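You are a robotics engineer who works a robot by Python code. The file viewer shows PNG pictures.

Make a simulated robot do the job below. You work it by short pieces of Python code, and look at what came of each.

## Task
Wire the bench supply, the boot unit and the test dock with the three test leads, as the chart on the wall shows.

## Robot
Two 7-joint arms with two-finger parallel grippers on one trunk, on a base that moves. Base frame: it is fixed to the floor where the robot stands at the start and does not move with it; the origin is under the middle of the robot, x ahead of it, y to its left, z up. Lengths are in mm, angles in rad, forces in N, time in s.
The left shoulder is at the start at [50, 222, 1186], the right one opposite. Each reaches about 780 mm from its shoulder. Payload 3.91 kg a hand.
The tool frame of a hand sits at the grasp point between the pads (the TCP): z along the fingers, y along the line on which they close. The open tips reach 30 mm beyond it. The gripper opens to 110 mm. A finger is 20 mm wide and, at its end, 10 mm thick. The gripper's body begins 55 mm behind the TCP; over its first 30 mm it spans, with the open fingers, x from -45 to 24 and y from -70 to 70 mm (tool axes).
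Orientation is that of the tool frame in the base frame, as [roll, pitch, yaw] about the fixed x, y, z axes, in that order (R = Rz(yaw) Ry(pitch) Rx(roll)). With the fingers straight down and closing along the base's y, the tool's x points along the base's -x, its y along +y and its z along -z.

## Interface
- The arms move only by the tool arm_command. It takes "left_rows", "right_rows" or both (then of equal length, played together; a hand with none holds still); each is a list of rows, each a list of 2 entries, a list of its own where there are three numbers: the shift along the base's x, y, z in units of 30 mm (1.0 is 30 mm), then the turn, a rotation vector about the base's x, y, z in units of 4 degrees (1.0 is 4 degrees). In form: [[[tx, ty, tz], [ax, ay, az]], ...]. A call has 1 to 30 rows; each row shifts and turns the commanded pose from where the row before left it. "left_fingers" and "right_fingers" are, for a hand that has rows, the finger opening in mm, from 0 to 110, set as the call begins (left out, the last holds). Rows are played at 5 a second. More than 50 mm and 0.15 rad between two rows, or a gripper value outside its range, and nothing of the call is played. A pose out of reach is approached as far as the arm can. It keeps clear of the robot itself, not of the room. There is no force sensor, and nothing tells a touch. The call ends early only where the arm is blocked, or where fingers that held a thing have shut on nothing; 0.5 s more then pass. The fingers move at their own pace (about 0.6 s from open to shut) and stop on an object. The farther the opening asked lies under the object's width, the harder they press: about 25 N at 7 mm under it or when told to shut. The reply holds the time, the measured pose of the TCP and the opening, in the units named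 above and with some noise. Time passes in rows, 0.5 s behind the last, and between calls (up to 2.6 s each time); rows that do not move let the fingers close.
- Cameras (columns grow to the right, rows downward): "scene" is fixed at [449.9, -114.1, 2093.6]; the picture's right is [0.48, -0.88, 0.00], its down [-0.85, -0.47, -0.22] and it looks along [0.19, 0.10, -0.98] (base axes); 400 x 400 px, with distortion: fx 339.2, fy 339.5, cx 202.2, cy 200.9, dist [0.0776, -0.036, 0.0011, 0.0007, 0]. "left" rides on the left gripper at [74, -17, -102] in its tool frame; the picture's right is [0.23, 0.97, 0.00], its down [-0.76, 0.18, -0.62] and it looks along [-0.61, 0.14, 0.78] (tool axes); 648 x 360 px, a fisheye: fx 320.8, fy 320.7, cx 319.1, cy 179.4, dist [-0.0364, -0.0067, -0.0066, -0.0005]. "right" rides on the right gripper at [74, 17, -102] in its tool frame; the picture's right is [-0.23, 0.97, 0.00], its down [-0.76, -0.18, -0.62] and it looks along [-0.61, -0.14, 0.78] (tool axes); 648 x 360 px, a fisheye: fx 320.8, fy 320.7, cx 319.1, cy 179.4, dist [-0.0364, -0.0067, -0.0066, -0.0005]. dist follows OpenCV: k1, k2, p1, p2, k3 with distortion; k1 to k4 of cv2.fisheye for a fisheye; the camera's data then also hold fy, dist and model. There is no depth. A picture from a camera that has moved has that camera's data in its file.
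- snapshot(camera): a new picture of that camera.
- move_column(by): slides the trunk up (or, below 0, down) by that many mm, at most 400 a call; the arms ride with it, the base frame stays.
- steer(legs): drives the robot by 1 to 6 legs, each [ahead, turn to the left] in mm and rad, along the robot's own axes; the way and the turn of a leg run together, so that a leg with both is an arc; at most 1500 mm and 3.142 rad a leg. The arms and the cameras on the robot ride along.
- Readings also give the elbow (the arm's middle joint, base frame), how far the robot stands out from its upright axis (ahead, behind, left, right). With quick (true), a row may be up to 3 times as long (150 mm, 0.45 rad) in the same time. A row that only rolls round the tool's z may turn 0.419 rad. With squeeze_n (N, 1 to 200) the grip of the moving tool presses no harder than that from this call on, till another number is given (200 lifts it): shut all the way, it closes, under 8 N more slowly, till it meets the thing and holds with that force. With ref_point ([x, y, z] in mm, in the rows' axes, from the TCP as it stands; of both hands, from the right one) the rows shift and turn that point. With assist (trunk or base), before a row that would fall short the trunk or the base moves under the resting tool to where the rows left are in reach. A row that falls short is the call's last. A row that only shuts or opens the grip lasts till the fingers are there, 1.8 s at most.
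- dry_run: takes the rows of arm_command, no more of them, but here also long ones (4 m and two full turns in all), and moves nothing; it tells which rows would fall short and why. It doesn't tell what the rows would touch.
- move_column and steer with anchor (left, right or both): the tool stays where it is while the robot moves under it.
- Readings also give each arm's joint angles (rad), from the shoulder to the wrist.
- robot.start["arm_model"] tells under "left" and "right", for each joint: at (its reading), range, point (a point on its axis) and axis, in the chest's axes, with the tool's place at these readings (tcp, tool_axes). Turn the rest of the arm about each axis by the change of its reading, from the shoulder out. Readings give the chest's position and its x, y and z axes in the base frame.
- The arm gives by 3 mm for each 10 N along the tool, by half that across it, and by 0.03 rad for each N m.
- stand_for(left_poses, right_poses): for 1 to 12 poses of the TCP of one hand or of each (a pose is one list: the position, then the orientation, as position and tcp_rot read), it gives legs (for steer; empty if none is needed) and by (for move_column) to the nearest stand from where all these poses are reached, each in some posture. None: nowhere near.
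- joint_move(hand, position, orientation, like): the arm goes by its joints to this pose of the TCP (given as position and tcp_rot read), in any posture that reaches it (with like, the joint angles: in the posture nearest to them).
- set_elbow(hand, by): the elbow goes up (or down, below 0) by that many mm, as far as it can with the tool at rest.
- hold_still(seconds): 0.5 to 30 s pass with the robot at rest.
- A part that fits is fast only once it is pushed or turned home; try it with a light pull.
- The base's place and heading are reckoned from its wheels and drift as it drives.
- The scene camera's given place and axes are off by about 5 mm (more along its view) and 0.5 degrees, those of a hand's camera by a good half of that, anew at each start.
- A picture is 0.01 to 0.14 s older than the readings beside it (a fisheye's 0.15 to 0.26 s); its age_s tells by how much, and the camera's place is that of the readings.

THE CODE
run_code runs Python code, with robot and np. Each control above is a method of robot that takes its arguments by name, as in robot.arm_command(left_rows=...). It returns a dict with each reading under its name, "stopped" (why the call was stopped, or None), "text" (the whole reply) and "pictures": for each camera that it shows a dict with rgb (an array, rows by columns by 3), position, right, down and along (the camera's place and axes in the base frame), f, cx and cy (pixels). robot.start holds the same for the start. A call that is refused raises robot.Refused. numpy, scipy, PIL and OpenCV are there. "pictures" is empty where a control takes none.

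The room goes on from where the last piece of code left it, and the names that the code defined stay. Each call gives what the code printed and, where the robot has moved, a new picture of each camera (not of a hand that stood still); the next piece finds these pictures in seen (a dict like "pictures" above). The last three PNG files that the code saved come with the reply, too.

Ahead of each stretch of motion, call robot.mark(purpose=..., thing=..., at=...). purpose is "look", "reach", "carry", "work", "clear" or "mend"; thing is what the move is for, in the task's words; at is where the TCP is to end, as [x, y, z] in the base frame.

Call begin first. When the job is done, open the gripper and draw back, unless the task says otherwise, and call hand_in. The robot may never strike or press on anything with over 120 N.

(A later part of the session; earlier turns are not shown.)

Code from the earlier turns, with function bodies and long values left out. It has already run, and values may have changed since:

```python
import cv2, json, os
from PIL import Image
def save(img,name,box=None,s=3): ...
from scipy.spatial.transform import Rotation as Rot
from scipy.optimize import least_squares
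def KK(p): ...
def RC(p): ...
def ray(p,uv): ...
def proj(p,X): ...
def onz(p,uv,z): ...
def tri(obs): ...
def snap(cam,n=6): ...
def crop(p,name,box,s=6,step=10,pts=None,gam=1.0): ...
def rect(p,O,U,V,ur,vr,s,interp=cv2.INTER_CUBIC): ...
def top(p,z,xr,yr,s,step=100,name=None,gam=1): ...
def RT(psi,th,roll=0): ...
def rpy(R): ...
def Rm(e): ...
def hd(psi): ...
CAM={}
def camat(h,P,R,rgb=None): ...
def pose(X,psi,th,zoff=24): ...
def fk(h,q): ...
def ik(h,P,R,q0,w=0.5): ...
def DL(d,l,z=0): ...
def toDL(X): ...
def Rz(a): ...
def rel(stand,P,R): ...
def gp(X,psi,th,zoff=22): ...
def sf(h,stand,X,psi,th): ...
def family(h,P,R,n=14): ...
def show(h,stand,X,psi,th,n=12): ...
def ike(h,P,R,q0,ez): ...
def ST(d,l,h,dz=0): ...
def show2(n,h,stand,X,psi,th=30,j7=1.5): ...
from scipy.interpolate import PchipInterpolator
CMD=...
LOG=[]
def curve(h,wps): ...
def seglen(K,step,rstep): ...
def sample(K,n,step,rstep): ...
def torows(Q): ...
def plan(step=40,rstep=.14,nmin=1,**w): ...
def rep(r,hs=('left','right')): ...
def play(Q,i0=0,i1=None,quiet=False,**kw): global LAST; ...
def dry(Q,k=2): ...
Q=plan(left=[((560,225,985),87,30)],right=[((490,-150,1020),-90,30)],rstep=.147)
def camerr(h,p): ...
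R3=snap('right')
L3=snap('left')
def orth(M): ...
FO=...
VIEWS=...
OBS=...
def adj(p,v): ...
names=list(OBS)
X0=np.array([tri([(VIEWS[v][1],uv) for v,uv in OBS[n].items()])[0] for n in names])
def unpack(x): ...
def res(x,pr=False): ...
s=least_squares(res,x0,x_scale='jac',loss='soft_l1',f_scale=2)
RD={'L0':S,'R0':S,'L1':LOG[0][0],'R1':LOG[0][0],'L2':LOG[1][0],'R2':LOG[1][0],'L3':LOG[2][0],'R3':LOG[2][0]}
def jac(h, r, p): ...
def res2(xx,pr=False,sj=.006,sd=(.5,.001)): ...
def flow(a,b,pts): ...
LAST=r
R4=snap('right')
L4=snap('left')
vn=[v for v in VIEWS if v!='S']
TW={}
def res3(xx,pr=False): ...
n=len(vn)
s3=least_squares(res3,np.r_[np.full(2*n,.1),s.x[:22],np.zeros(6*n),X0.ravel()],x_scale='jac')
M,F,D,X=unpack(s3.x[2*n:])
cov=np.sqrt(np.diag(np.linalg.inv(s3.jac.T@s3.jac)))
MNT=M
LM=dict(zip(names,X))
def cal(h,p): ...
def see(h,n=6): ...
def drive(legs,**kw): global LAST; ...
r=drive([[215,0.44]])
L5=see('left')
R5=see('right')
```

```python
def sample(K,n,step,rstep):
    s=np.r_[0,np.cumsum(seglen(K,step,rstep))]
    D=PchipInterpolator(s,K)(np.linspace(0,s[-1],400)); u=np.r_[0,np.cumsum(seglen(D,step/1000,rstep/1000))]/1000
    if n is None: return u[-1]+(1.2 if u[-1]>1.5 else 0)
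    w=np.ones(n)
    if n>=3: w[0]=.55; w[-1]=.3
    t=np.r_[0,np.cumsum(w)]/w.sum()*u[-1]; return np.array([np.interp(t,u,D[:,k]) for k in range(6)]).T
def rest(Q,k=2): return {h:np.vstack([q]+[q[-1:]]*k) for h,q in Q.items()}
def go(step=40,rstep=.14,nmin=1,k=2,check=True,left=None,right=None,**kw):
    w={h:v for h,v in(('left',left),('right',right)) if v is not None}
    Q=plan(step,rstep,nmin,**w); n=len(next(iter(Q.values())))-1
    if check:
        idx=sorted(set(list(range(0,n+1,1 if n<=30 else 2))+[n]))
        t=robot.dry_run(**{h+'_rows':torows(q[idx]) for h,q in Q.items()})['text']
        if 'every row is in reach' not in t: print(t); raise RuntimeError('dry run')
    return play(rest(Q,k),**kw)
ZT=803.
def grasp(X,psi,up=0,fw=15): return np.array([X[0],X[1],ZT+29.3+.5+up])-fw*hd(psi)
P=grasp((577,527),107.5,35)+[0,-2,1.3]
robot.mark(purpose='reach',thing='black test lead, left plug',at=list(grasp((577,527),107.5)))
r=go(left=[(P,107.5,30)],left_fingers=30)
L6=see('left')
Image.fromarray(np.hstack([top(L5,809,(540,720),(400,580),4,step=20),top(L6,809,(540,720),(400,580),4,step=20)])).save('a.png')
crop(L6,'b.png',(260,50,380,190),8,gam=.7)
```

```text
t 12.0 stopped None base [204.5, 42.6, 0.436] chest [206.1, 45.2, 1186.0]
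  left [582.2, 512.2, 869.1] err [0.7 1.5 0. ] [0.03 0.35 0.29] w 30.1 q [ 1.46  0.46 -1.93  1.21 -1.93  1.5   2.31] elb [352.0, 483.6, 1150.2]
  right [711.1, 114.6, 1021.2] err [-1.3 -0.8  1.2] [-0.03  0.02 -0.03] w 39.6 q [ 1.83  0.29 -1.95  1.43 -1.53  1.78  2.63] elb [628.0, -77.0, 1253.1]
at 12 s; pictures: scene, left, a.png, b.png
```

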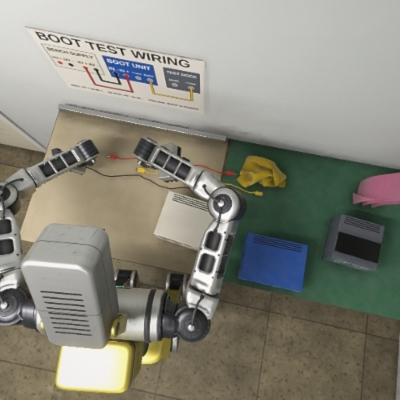

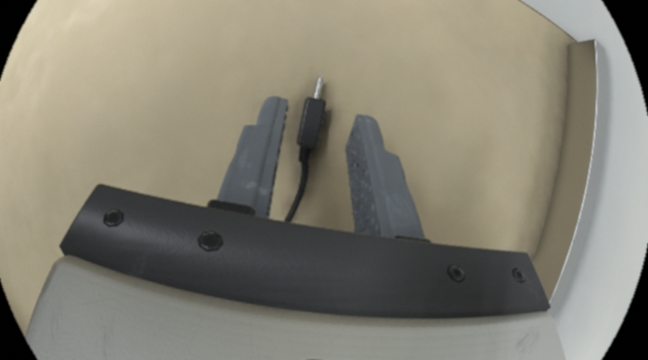

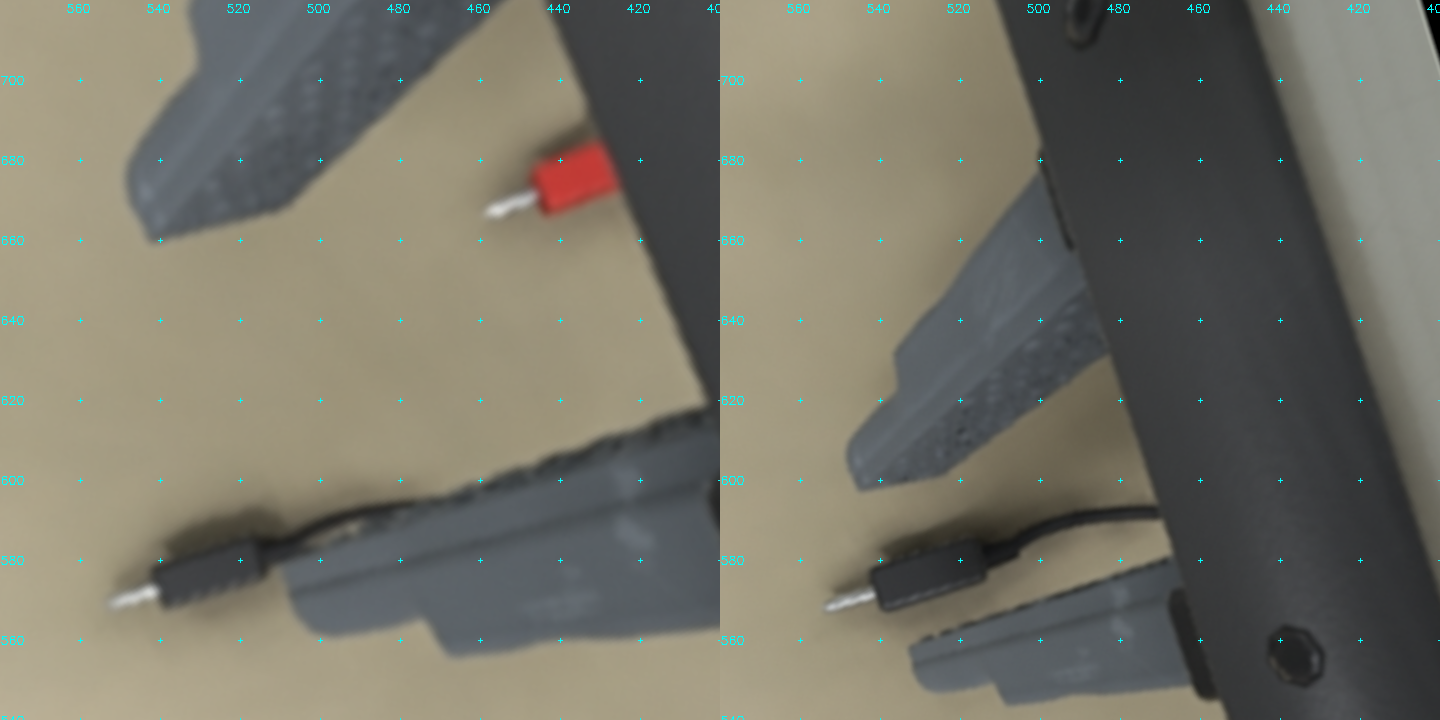

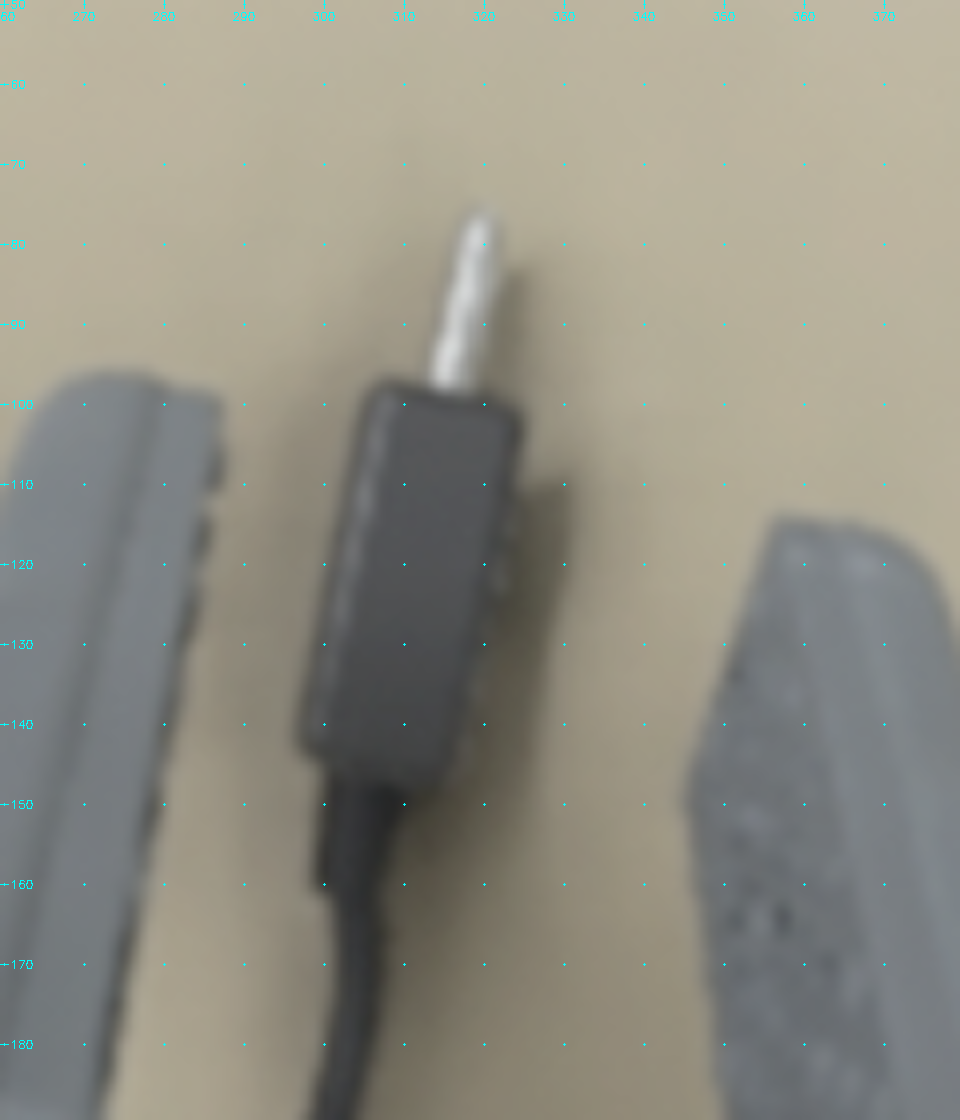

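```python
Image.fromarray(np.hstack([top(L5,803,(650,830),(600,780),4,step=20),top(L6,803,(650,830),(600,780),4,step=20)])).save('a.png')
Image.fromarray(np.hstack([crop(L5,None,(475,15,535,75),12),crop(L6,None,(545,15,605,75),12)])).save('b.png')
print(onz(L6,[(305.3,96.3),(325.4,99.8),(296.5,144.5),(315.7,148.5)],812),onz(L6,(320,75),809))
```

```text
[[566.395 539.17  812.   ]
 [577.242 543.032 812.   ]
 [575.335 512.946 812.   ]
 [585.941 516.166 812.   ]] [567.607 554.688 809.   ]
at 12 s; pictures: a.png, b.png
```

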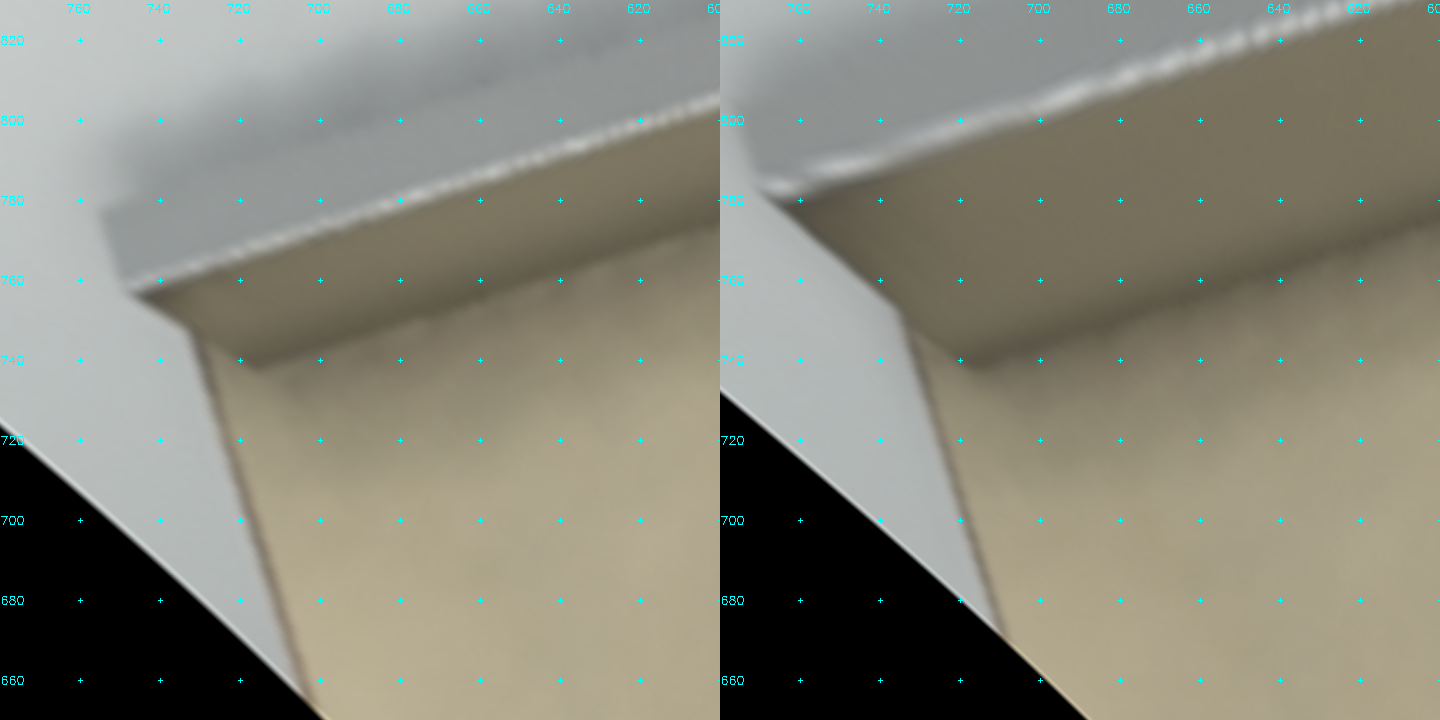

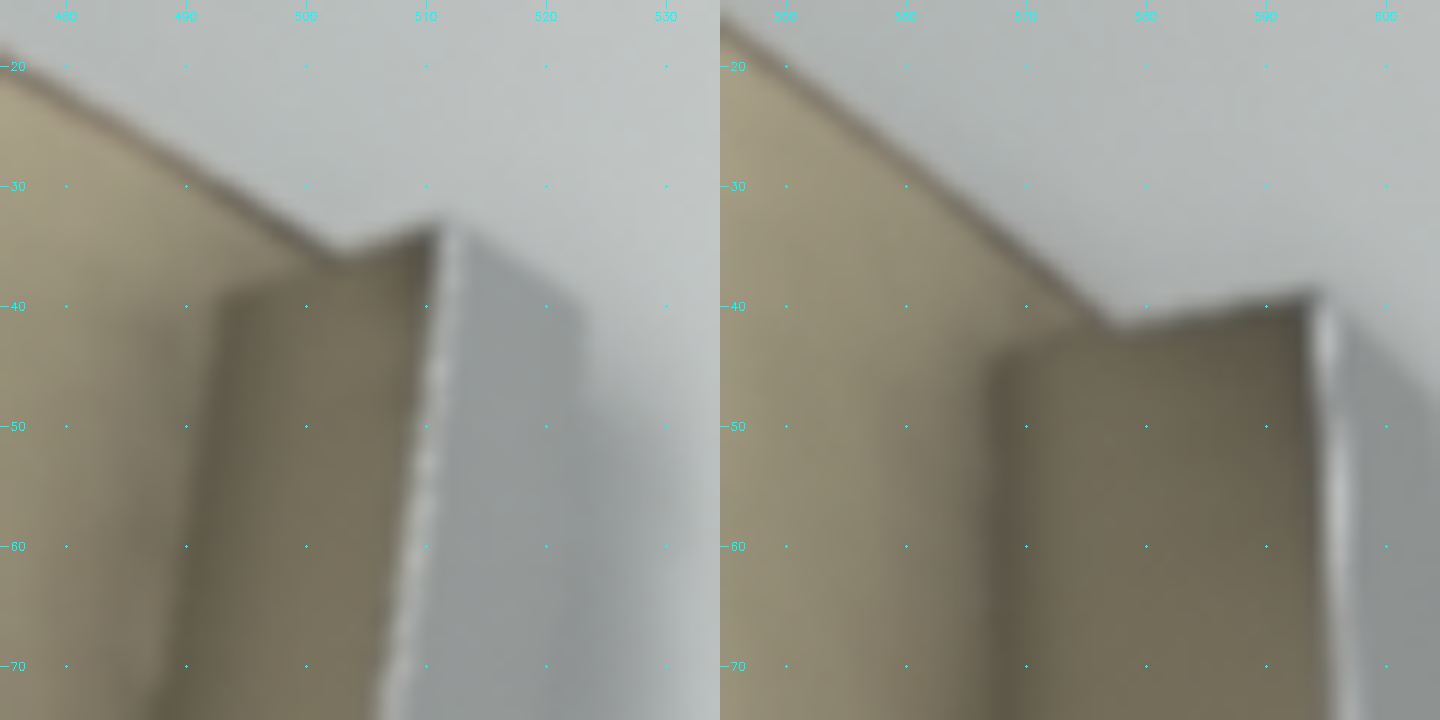

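```python
def tool(p):
    h=p['h']; raw=p['raw']; R=orth(RC(raw))@CAM[h][1].T; return raw['position']-R@CAM[h][0],R
def bias(p):
    h=p['h']; P,R=tool(p); return P-CMD[h]['P'],np.degrees(Rot.from_matrix(R@RT(*CMD[h]['a']).T).as_rotvec())
def grip(h,w,n=1,**kw):
    q=np.r_[CMD[h]['P'],CMD[h]['a']]; return play({h:np.array([q]*(n+1))},**{h+'_fingers':w},**kw)
b,br=bias(L6); print(b,br)
P=grasp((576.2,527.8),108.4)-b
r=go(left=[(P,108.4-br[2],30)],step=16,k=1)
L7=see('left'); print(bias(L7))
r=grip('left',0)
L8=see('left'); print(bias(L8))
Image.fromarray(np.hstack([crop(L7,None,(270,50,370,190),7,gam=.7),crop(L8,None,(270,50,370,190),7,gam=.7)])).save('a.png')
```

```text
[0.339 2.498 0.009] [0.087 0.422 0.204]
t 13.4 stopped None base [204.5, 42.6, 0.436] chest [205.9, 44.9, 1186.0]
  left [581.3, 512.8, 831.7] err [ 0.7  1.7 -1.1] [0.18 0.25 0.14] w 30.0 q [ 1.39  0.42 -1.94  1.13 -1.96  1.44  2.31] elb [360.8, 480.0, 1127.5]
  right [710.9, 114.5, 1021.3] err [-1.5 -0.9  1.3] [-0.03  0.02 -0.03] w 39.6 q [ 1.83  0.29 -1.95  1.43 -1.53  1.78  2.63] elb [628.0, -77.0, 1253.1]
(array([2.8  , 1.944, 0.444]), array([0.104, 0.339, 0.021]))
t 13.9 stopped None base [204.5, 42.6, 0.436] chest [206.1, 45.0, 1186.0]
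  left [581.7, 512.7, 831.7] err [ 1.1  1.6 -1.1] [0.21 0.15 0.08] w 11.0 q [ 1.39  0.42 -1.94  1.13 -1.96  1.44  2.32] elb [360.8, 480.0, 1127.5]
  right [711.0, 114.5, 1021.2] err [-1.4 -0.9  1.2] [-0.03  0.02 -0.03] w 39.6 q [ 1.83  0.29 -1.95  1.43 -1.53  1.78  2.63] elb [628.0, -77.0, 1253.1]
(array([2.224, 2.093, 0.082]), array([ 0.092,  0.234, -0.046]))
at 14 s; pictures: scene, left, a.png
```

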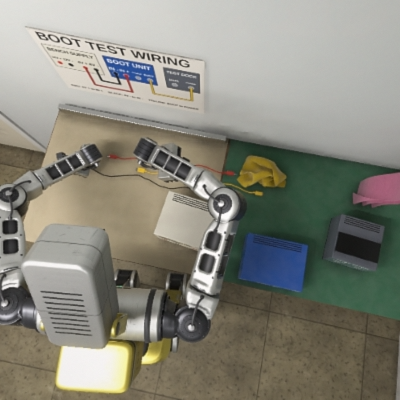

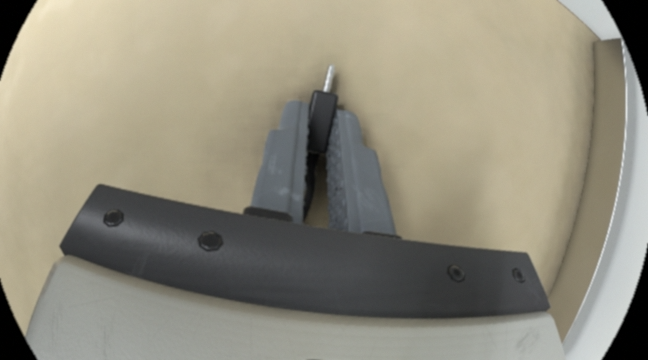

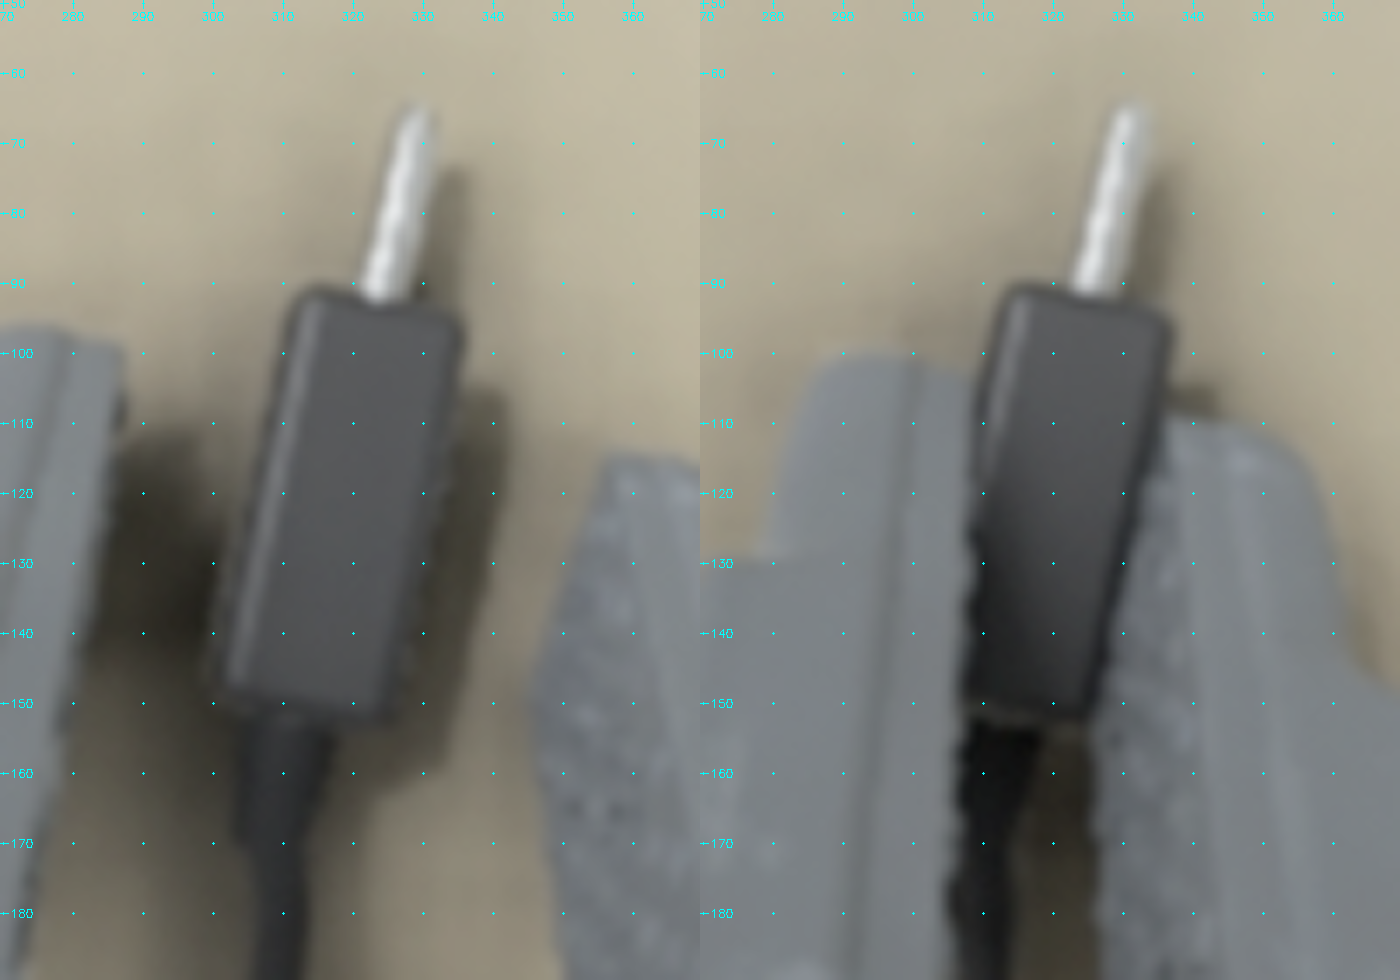

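```python
robot.mark(purpose='carry',thing='black test lead',at=[348,542,850])
r=go(left=[((505,575,846),108,30),((348,542,850),100,30)],right=[((660,190,945),-54,30)],step=28)
L9=see('left'); R9=see('right')
top(R9,809,(560,780),(90,310),4,step=20,name='a.png')
print(flow(L8,L9,[(331,66),(315,92),(336,97)]))
```

```text
t 16.6 stopped None base [204.5, 42.6, 0.436] chest [206.0, 45.0, 1186.7]
  left [348.7, 544.3, 850.4] err [0.7 2.3 0.4] [-0.27  0.03  0.2 ] w 10.9 q [ 1.51  1.22 -2.15  2.1  -2.34  1.42  2.44] elb [147.7, 564.5, 1170.6]
  right [659.4, 190.2, 945.7] err [-0.6  0.2  0.7] [-0.17  0.1  -0.02] w 39.6 q [ 1.67  0.04 -1.98  1.34 -1.62  1.67  2.65] elb [611.6, -5.1, 1209.3]
[[-3.6   14.736]
 [ 0.259  0.283]
 [-1.678  0.718]]
at 17 s; pictures: scene, right, left, a.png
```

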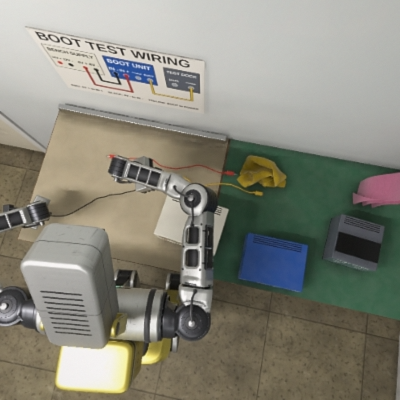

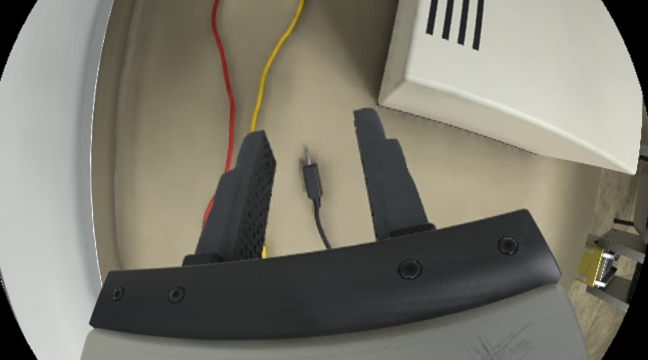

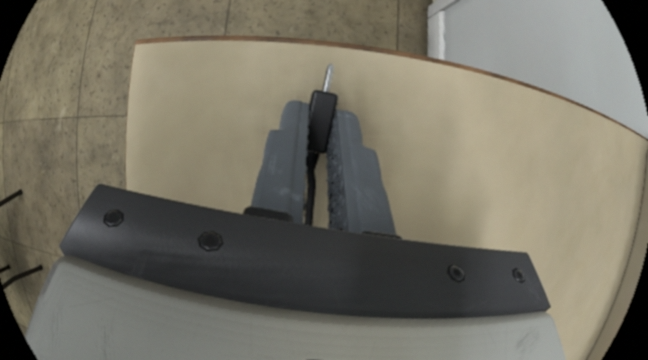

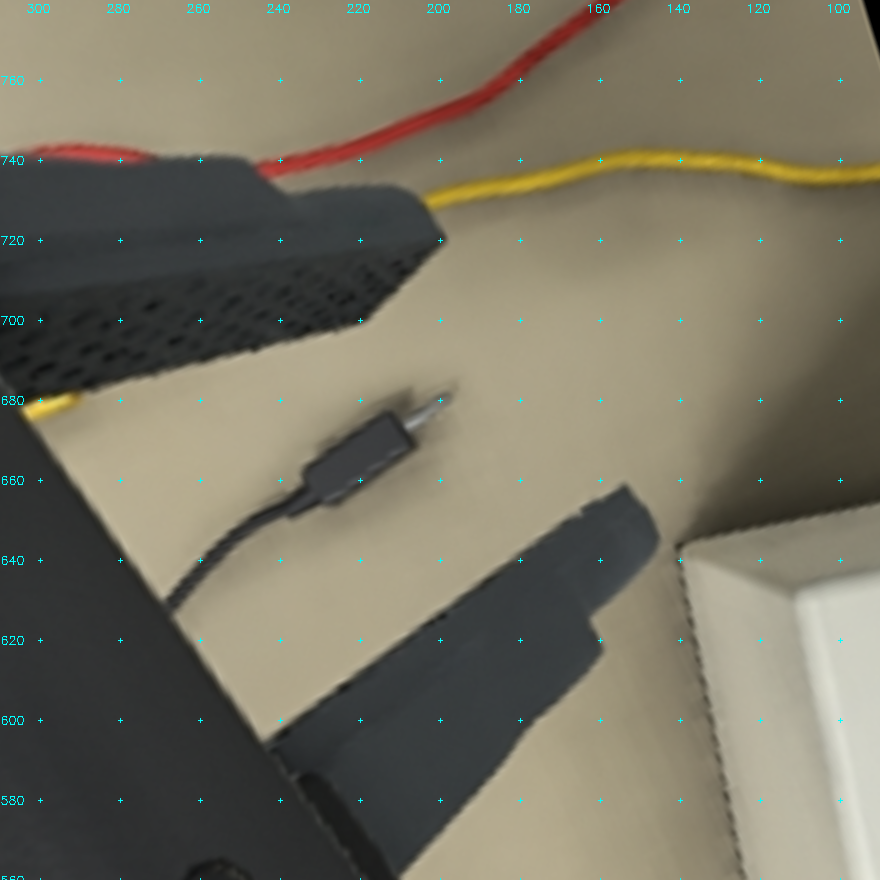

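```python
b,br=bias(R9); print(b,br)
P=grasp((665.5,220.2),-57)-b; P[2]=ZT+29.8-0.8
robot.mark(purpose='reach',thing='black test lead, right plug',at=list(P))
r=go(right=[(P+[0,0,35],-57,30),(P,-57,30)],step=25,right_fingers=30,k=1)
R10=see('right'); print(bias(R10))
Pt,Rt=tool(R10)
crop(R10,'a.png',(260,60,360,200),7,gam=.7,pts=proj(R10,[Pt+hd(-57)*f+[0,0,-21] for f in(1,15,29)]))
```

```text
[-0.188  0.385  1.01 ] [-0.138  0.055  0.082]
t 18.4 stopped None base [204.5, 42.6, 0.436] chest [205.9, 45.0, 1186.8]
  left [348.6, 544.5, 850.4] err [0.6 2.5 0.4] [-0.2  -0.06 -0.15] w 10.9 q [ 1.51  1.22 -2.15  2.1  -2.34  1.42  2.44] elb [148.0, 563.0, 1167.5]
  right [655.6, 231.6, 831.9] err [-1.9 -0.8 -0.1] [-0.28 -0.03  0.15] w 30.0 q [ 1.38 -0.21 -2.07  0.84 -1.71  1.54  2.57] elb [567.0, 54.1, 1124.2]
(array([-1.313, -0.421,  2.402]), array([-0.225, -0.121,  0.258]))
at 18 s; pictures: scene, right, a.png
```

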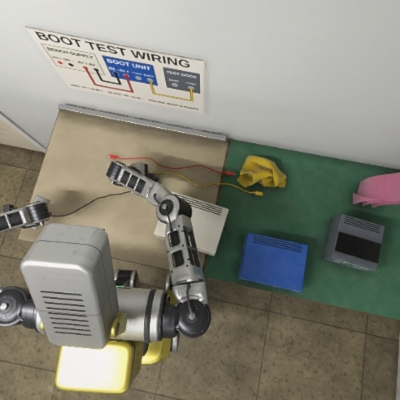

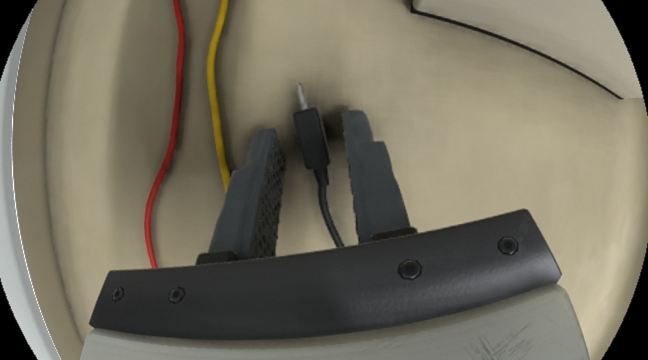

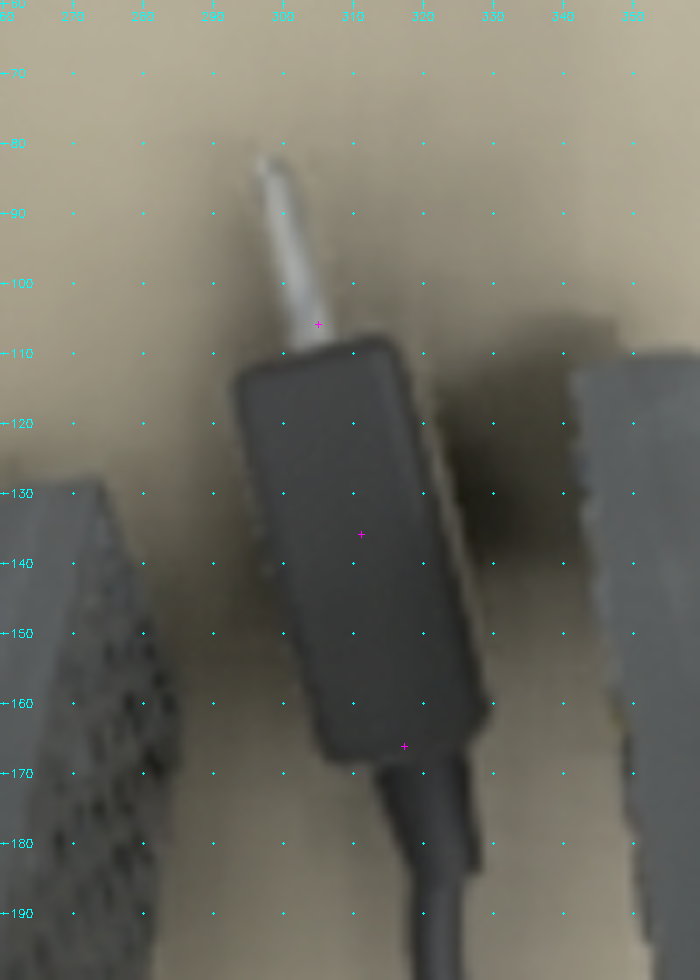

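```python
def handview(p,dz=-21,s=12,fr=(-10,50),lr=(-15,15),gam=.7,grid=True,th=30):
    h=p['h']; q=adj(camat(h,np.zeros(3),RT(0,th),p['rgb']),MNT[h])
    im=rect(q,[0,0,dz],[0,-1,0],[-1,0,0],(-lr[1],-lr[0]),(-fr[1],-fr[0]),s)
    if not grid: return im
    im=(255*(im/255.)**gam).astype(np.uint8).copy()
    for f in range(fr[0],fr[1]+1,5):
        cv2.putText(im,str(f),(0,int((fr[1]-f)*s)+4),0,.4,(0,255,255),1)
        for l in range(lr[0],lr[1]+1,5): cv2.drawMarker(im,(int((lr[1]-l)*s),int((fr[1]-f)*s)),(0,255,255) if l else (255,0,255),cv2.MARKER_CROSS,5,1)
    return im
Image.fromarray(np.hstack([handview(L7),handview(R10),handview(L8),handview(L9)])).save('a.png')
for p in(L7,R10):
    g=handview(p,grid=False).astype(float).mean(2)
    for c in(-3.6,3.6):
        pr=g[:,int((15-c)*12)-4:int((15-c)*12)+4].mean(1); d=np.gradient(pr); i=np.argmin(d[200:330])+200; j=np.argmax(d[540:660])+540; print(c,50-i/12,50-j/12)
    pr=g[300:360].mean(0); d=np.gradient(pr); print('w',15-(np.argmin(d[80:160])+80)/12,15-(np.argmax(d[200:280])+200)/12)
print(tri([(R9,(379,105.5)),(R10,(411.5,12.5))]))
```

```text
-3.6 28.916666666666668 1.0
3.6 29.166666666666668 -4.916666666666664
w 6.333333333333334 -5.583333333333332
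-3.6 27.583333333333332 -2.75
3.6 27.25 0.3333333333333357
w 6.333333333333334 -5.25
(array([641.952, 139.966, 799.161]), array([-0.738, -0.327,  0.468,  0.167]))
at 18 s; pictures: a.png
```

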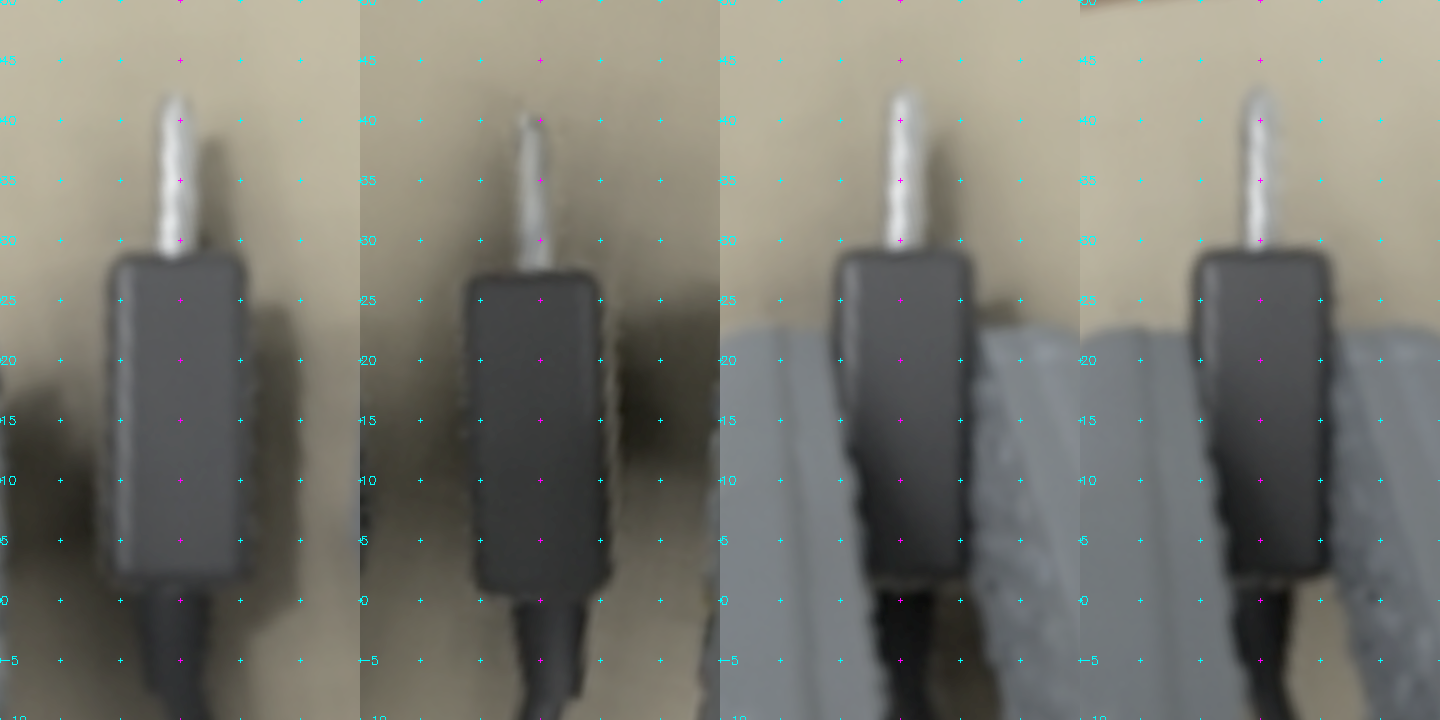

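```python
P=CMD['right']['P']+[0,0,-2.5]-1.3*hd(-57)
r=go(right=[(P,-57,30)],k=1)
R11=see('right'); print(bias(R11))
r=grip('right',0)
R12=see('right')
Image.fromarray(np.hstack([handview(R10),handview(R11),handview(R12),handview(L9)])).save('a.png')
```

```text
t 18.8 stopped None base [204.5, 42.5, 0.436] chest [203.5, 45.0, 1186.8]
  left [348.2, 544.2, 850.7] err [0.2 2.2 0.7] [-0.2  -0.06 -0.15] w 10.9 q [ 1.51  1.22 -2.15  2.1  -2.34  1.42  2.44] elb [148.0, 563.0, 1167.5]
  right [655.6, 231.8, 831.8] err [-1.2 -1.7  2.3] [-0.32 -0.18  0.09] w 29.5 q [ 1.38 -0.22 -2.07  0.83 -1.71  1.54  2.56] elb [562.5, 55.4, 1122.4]
(array([-0.722, -1.756,  4.208]), array([-0.28 , -0.31 ,  0.055]))
t 19.4 stopped None base [204.5, 42.6, 0.436] chest [203.6, 45.2, 1186.6]
  left [348.2, 544.3, 850.3] err [0.2 2.3 0.3] [-0.2  -0.06 -0.15] w 10.9 q [ 1.51  1.22 -2.15  2.1  -2.34  1.42  2.44] elb [148.1, 566.2, 1167.3]
  right [654.7, 231.7, 833.1] err [-2.1 -1.8  3.6] [-0.02 -0.11  0.21] w 11.3 q [ 1.38 -0.21 -2.07  0.84 -1.71  1.54  2.57] elb [563.8, 54.7, 1122.5]
at 19 s; pictures: scene, right, a.png
```

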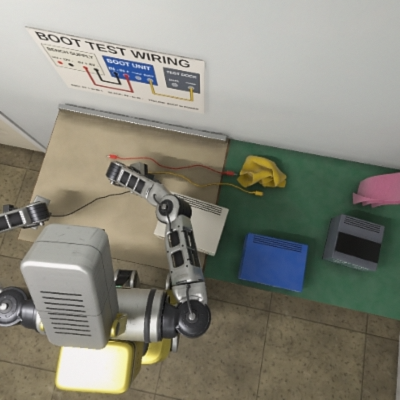

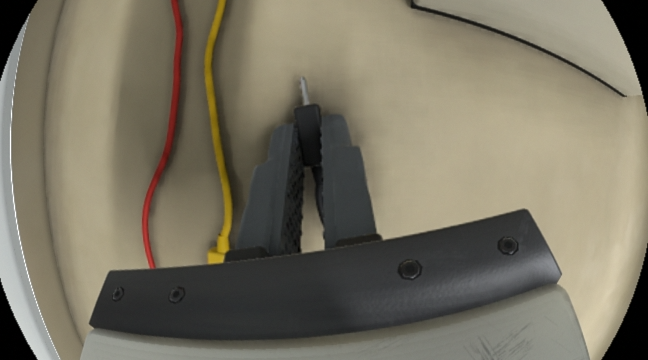

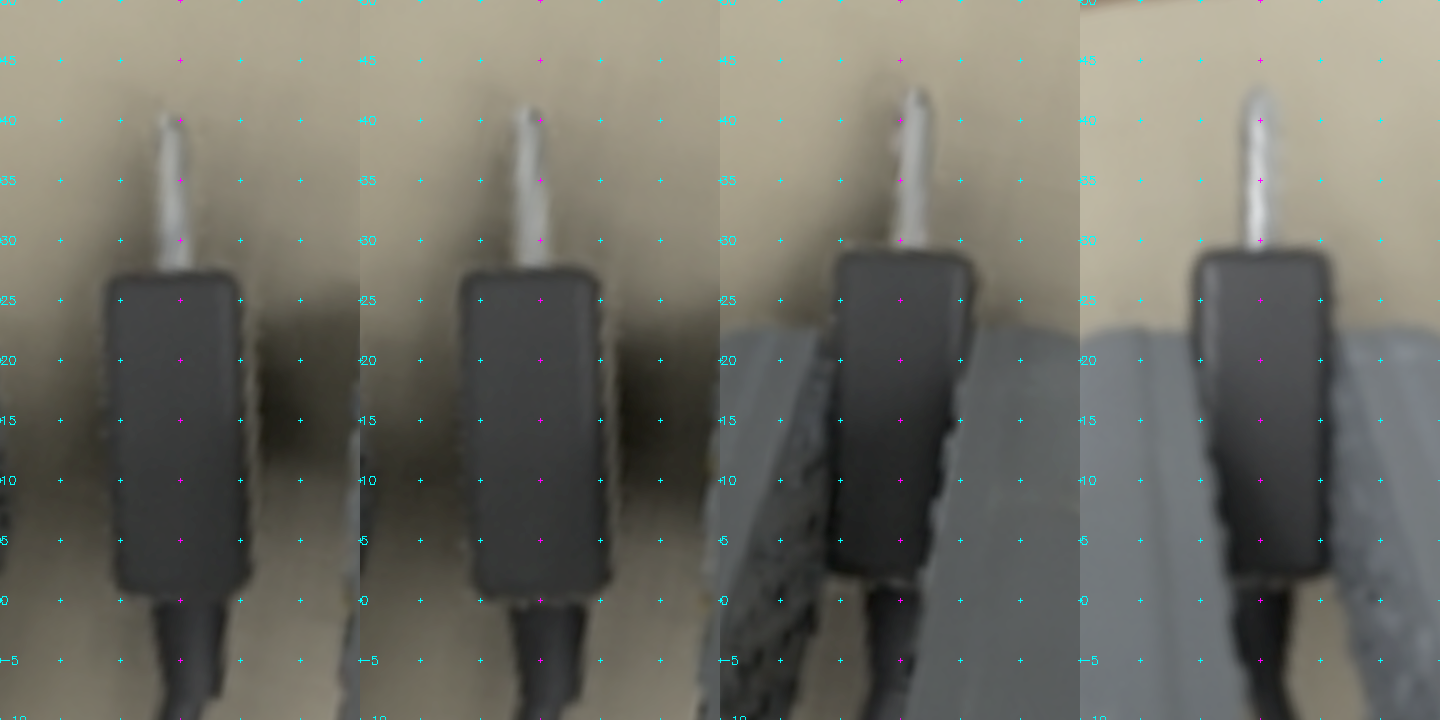

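```python
robot.mark(purpose='carry',thing='black test lead',at=[480,-88,870])
r=go(left=[((370,530,880),92,30),((470,470,985),48,30)],right=[((648,242,868),-50,30),((585,255,1000),45,30)])
L13=see('left'); R13=see('right')
r=drive([[-195,-0.65]])
L14=see('left'); R14=see('right')
Image.fromarray(np.hstack([handview(L13),handview(L14),handview(R13),handview(R14)])).save('a.png')
```

```text
t 22.9 stopped None base [204.5, 42.6, 0.436] chest [205.7, 45.0, 1185.8]
  left [469.8, 473.0, 984.5] err [-0.2  3.  -0.5] [0.13 0.19 0.2 ] w 10.9 q [ 1.81  1.12 -1.98  2.26 -2.15  1.37  1.64] elb [178.3, 561.7, 1214.2]
  right [582.0, 253.0, 1001.2] err [-3.  -2.   1.2] [ 0.09 -0.27  0.07] w 11.2 q [ 1.88  0.23 -1.94  1.93 -1.95  1.1   1.5 ] elb [621.4, -62.0, 1265.3]
t 25.4 stopped None base [17.8, 26.4, -0.223] chest [18.2, 24.5, 1185.3]
  left [490.8, 199.8, 984.5] err [ 1.4 -1.9 -0.5] [-0.07 -0.04 -0.38] w 10.9 q [ 1.81  1.13 -1.98  2.26 -2.15  1.36  1.63] elb [315.2, 450.5, 1213.9]
  right [446.6, -42.3, 1000.3] err [-2.1 -3.6  0.3] [-0.15 -0.22 -0.3 ] w 11.2 q [ 1.89  0.22 -1.95  1.93 -1.94  1.09  1.51] elb [282.1, -313.7, 1271.3]
at 25 s; pictures: scene, right, left, a.png
```

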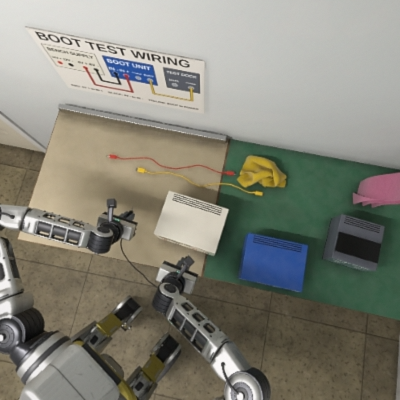

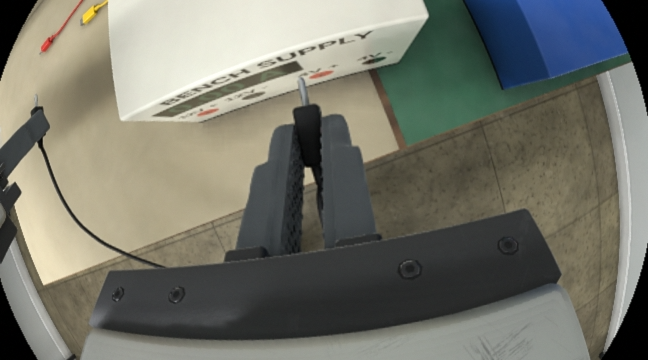

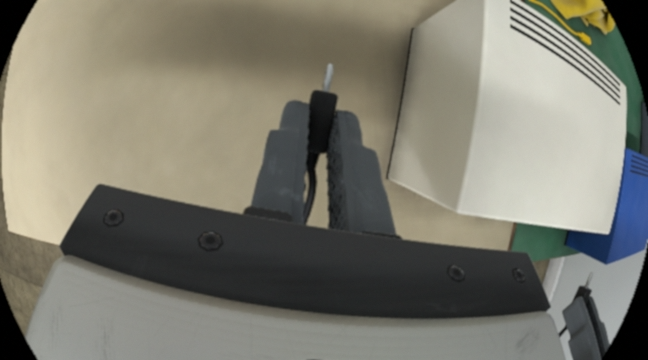

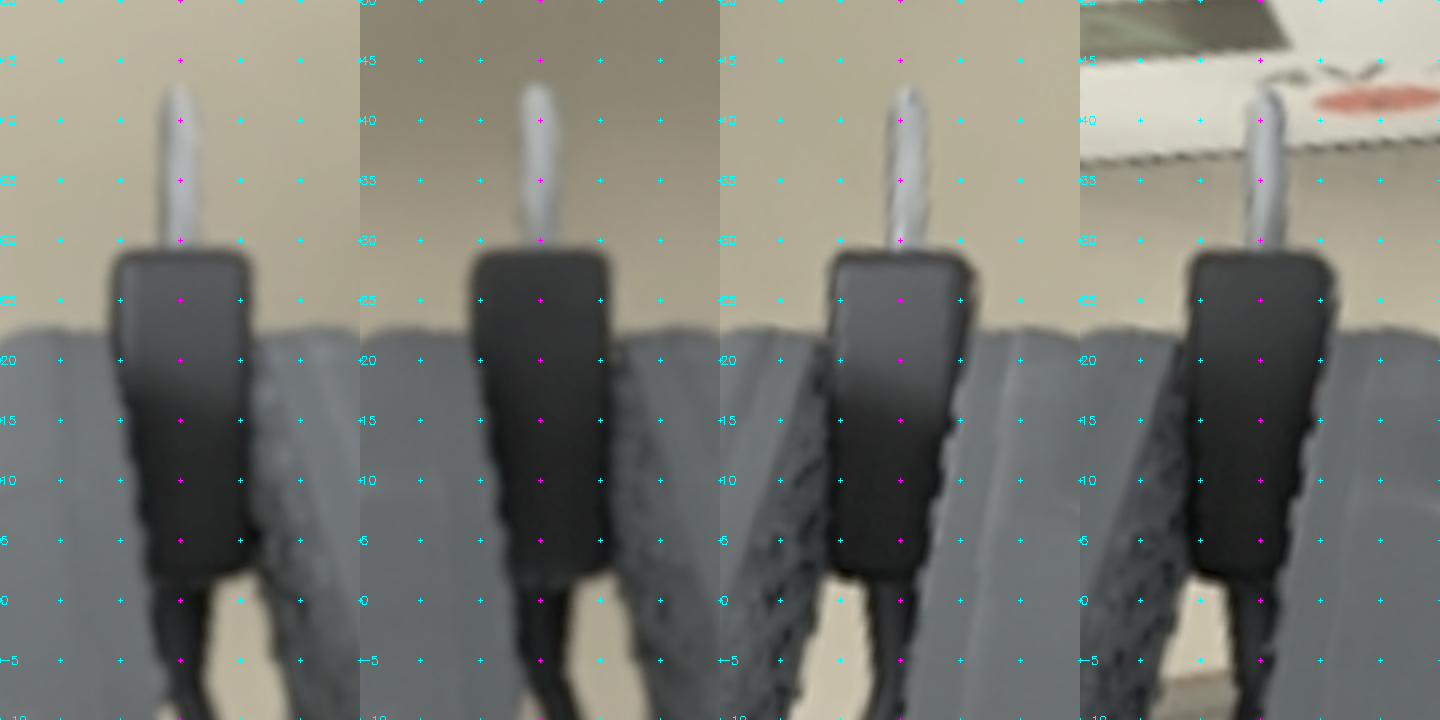

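```python
from scipy import ndimage as ndi
def faceview(p,C,psi,half=16,s=10,halfw=None):
    w=halfw or half
    return rect(p,C,hd(psi-90),[0,0,-1],(-w,w),(-half,half),s)
def ringfit(p,C,psi,it=3,half=17):
    C=np.array(C,float)
    for _ in range(it):
        s=5; im=faceview(p,C,psi,half,s).astype(float); n=im.shape[0]; yy,xx=(np.mgrid[:n,:n]/s-half); rr=np.hypot(xx,yy)
        bg=np.median(im[(rr>13)&(yy>-8)],0); fg=np.median(im[(rr<6)&(rr>3)],0); a=((im-bg)@(fg-bg))/((fg-bg)@(fg-bg))
        lab,_=ndi.label(ndi.binary_opening(ndi.binary_fill_holes(a>.5),iterations=4)); k=lab[n//2,n//2]
        if k==0: k=np.argmax(np.bincount(lab.ravel())[1:])+1
        m=lab==k; u,v=xx[m].mean(),yy[m].mean(); C=C+u*hd(psi-90)+[0,0,-v]
    return proj(p,C),np.sqrt(m.sum()/np.pi)/s
def xf(T,X): return Rz(T[2])@(np.array(X)-[520,-100,0])+[520+T[0],-100+T[1],0]
def locate(obs,T0=(0,0,0)):
    s=least_squares(lambda T:np.r_[np.concatenate([proj(p,xf(T,LM[n]))-uv for p,n,uv in obs]),.3*T[2]],np.array(T0,float)); print('T',s.x,'res',s.fun.round(1)); return s.x
for n in LM: LM[n]=LM[n]+0
obs=[]
for n,uv in(('12V+',(208,113)),('12V-',(253,96)),('4V+',(320,75)),('4V-',(372,61))):
    uv,rad=ringfit(R14,onz(R14,uv,846),11.4); print(n,uv,rad,proj(R14,LM[n]),onz(R14,uv,846)); obs.append((R14,n,uv))
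T=locate(obs)
Image.fromarray(np.hstack([crop(R14,None,(10,85,65,150),12),crop(L14,None,(560,260,615,325),12)])).save('a.png')
crop(R14,'b.png',(100,0,640,160),3,step=20,pts=[proj(R14,xf(T,v)) for v in LM.values()])
```

```text
12V+ [207.43  111.905] 9.895698731549045 [201.436 109.839] [492.267  72.697 846.   ]
12V- [253.082  95.443] 10.168568406021695 [246.627  92.423] [501.295  25.587 846.   ]
4V+ [321.071  74.183] 10.11710072111866 [313.405  70.437] [513.338 -37.242 846.   ]
4V- [374.125  60.201] 10.11898829861967 [366.242  55.804] [522.407 -84.584 846.   ]
T [-4.719 -6.363 -0.539] res [-0.2  0.2  0.3 -0.2 -0.1 -0.  -0.   0.1 -0.2]
at 25 s; pictures: a.png, b.png
```

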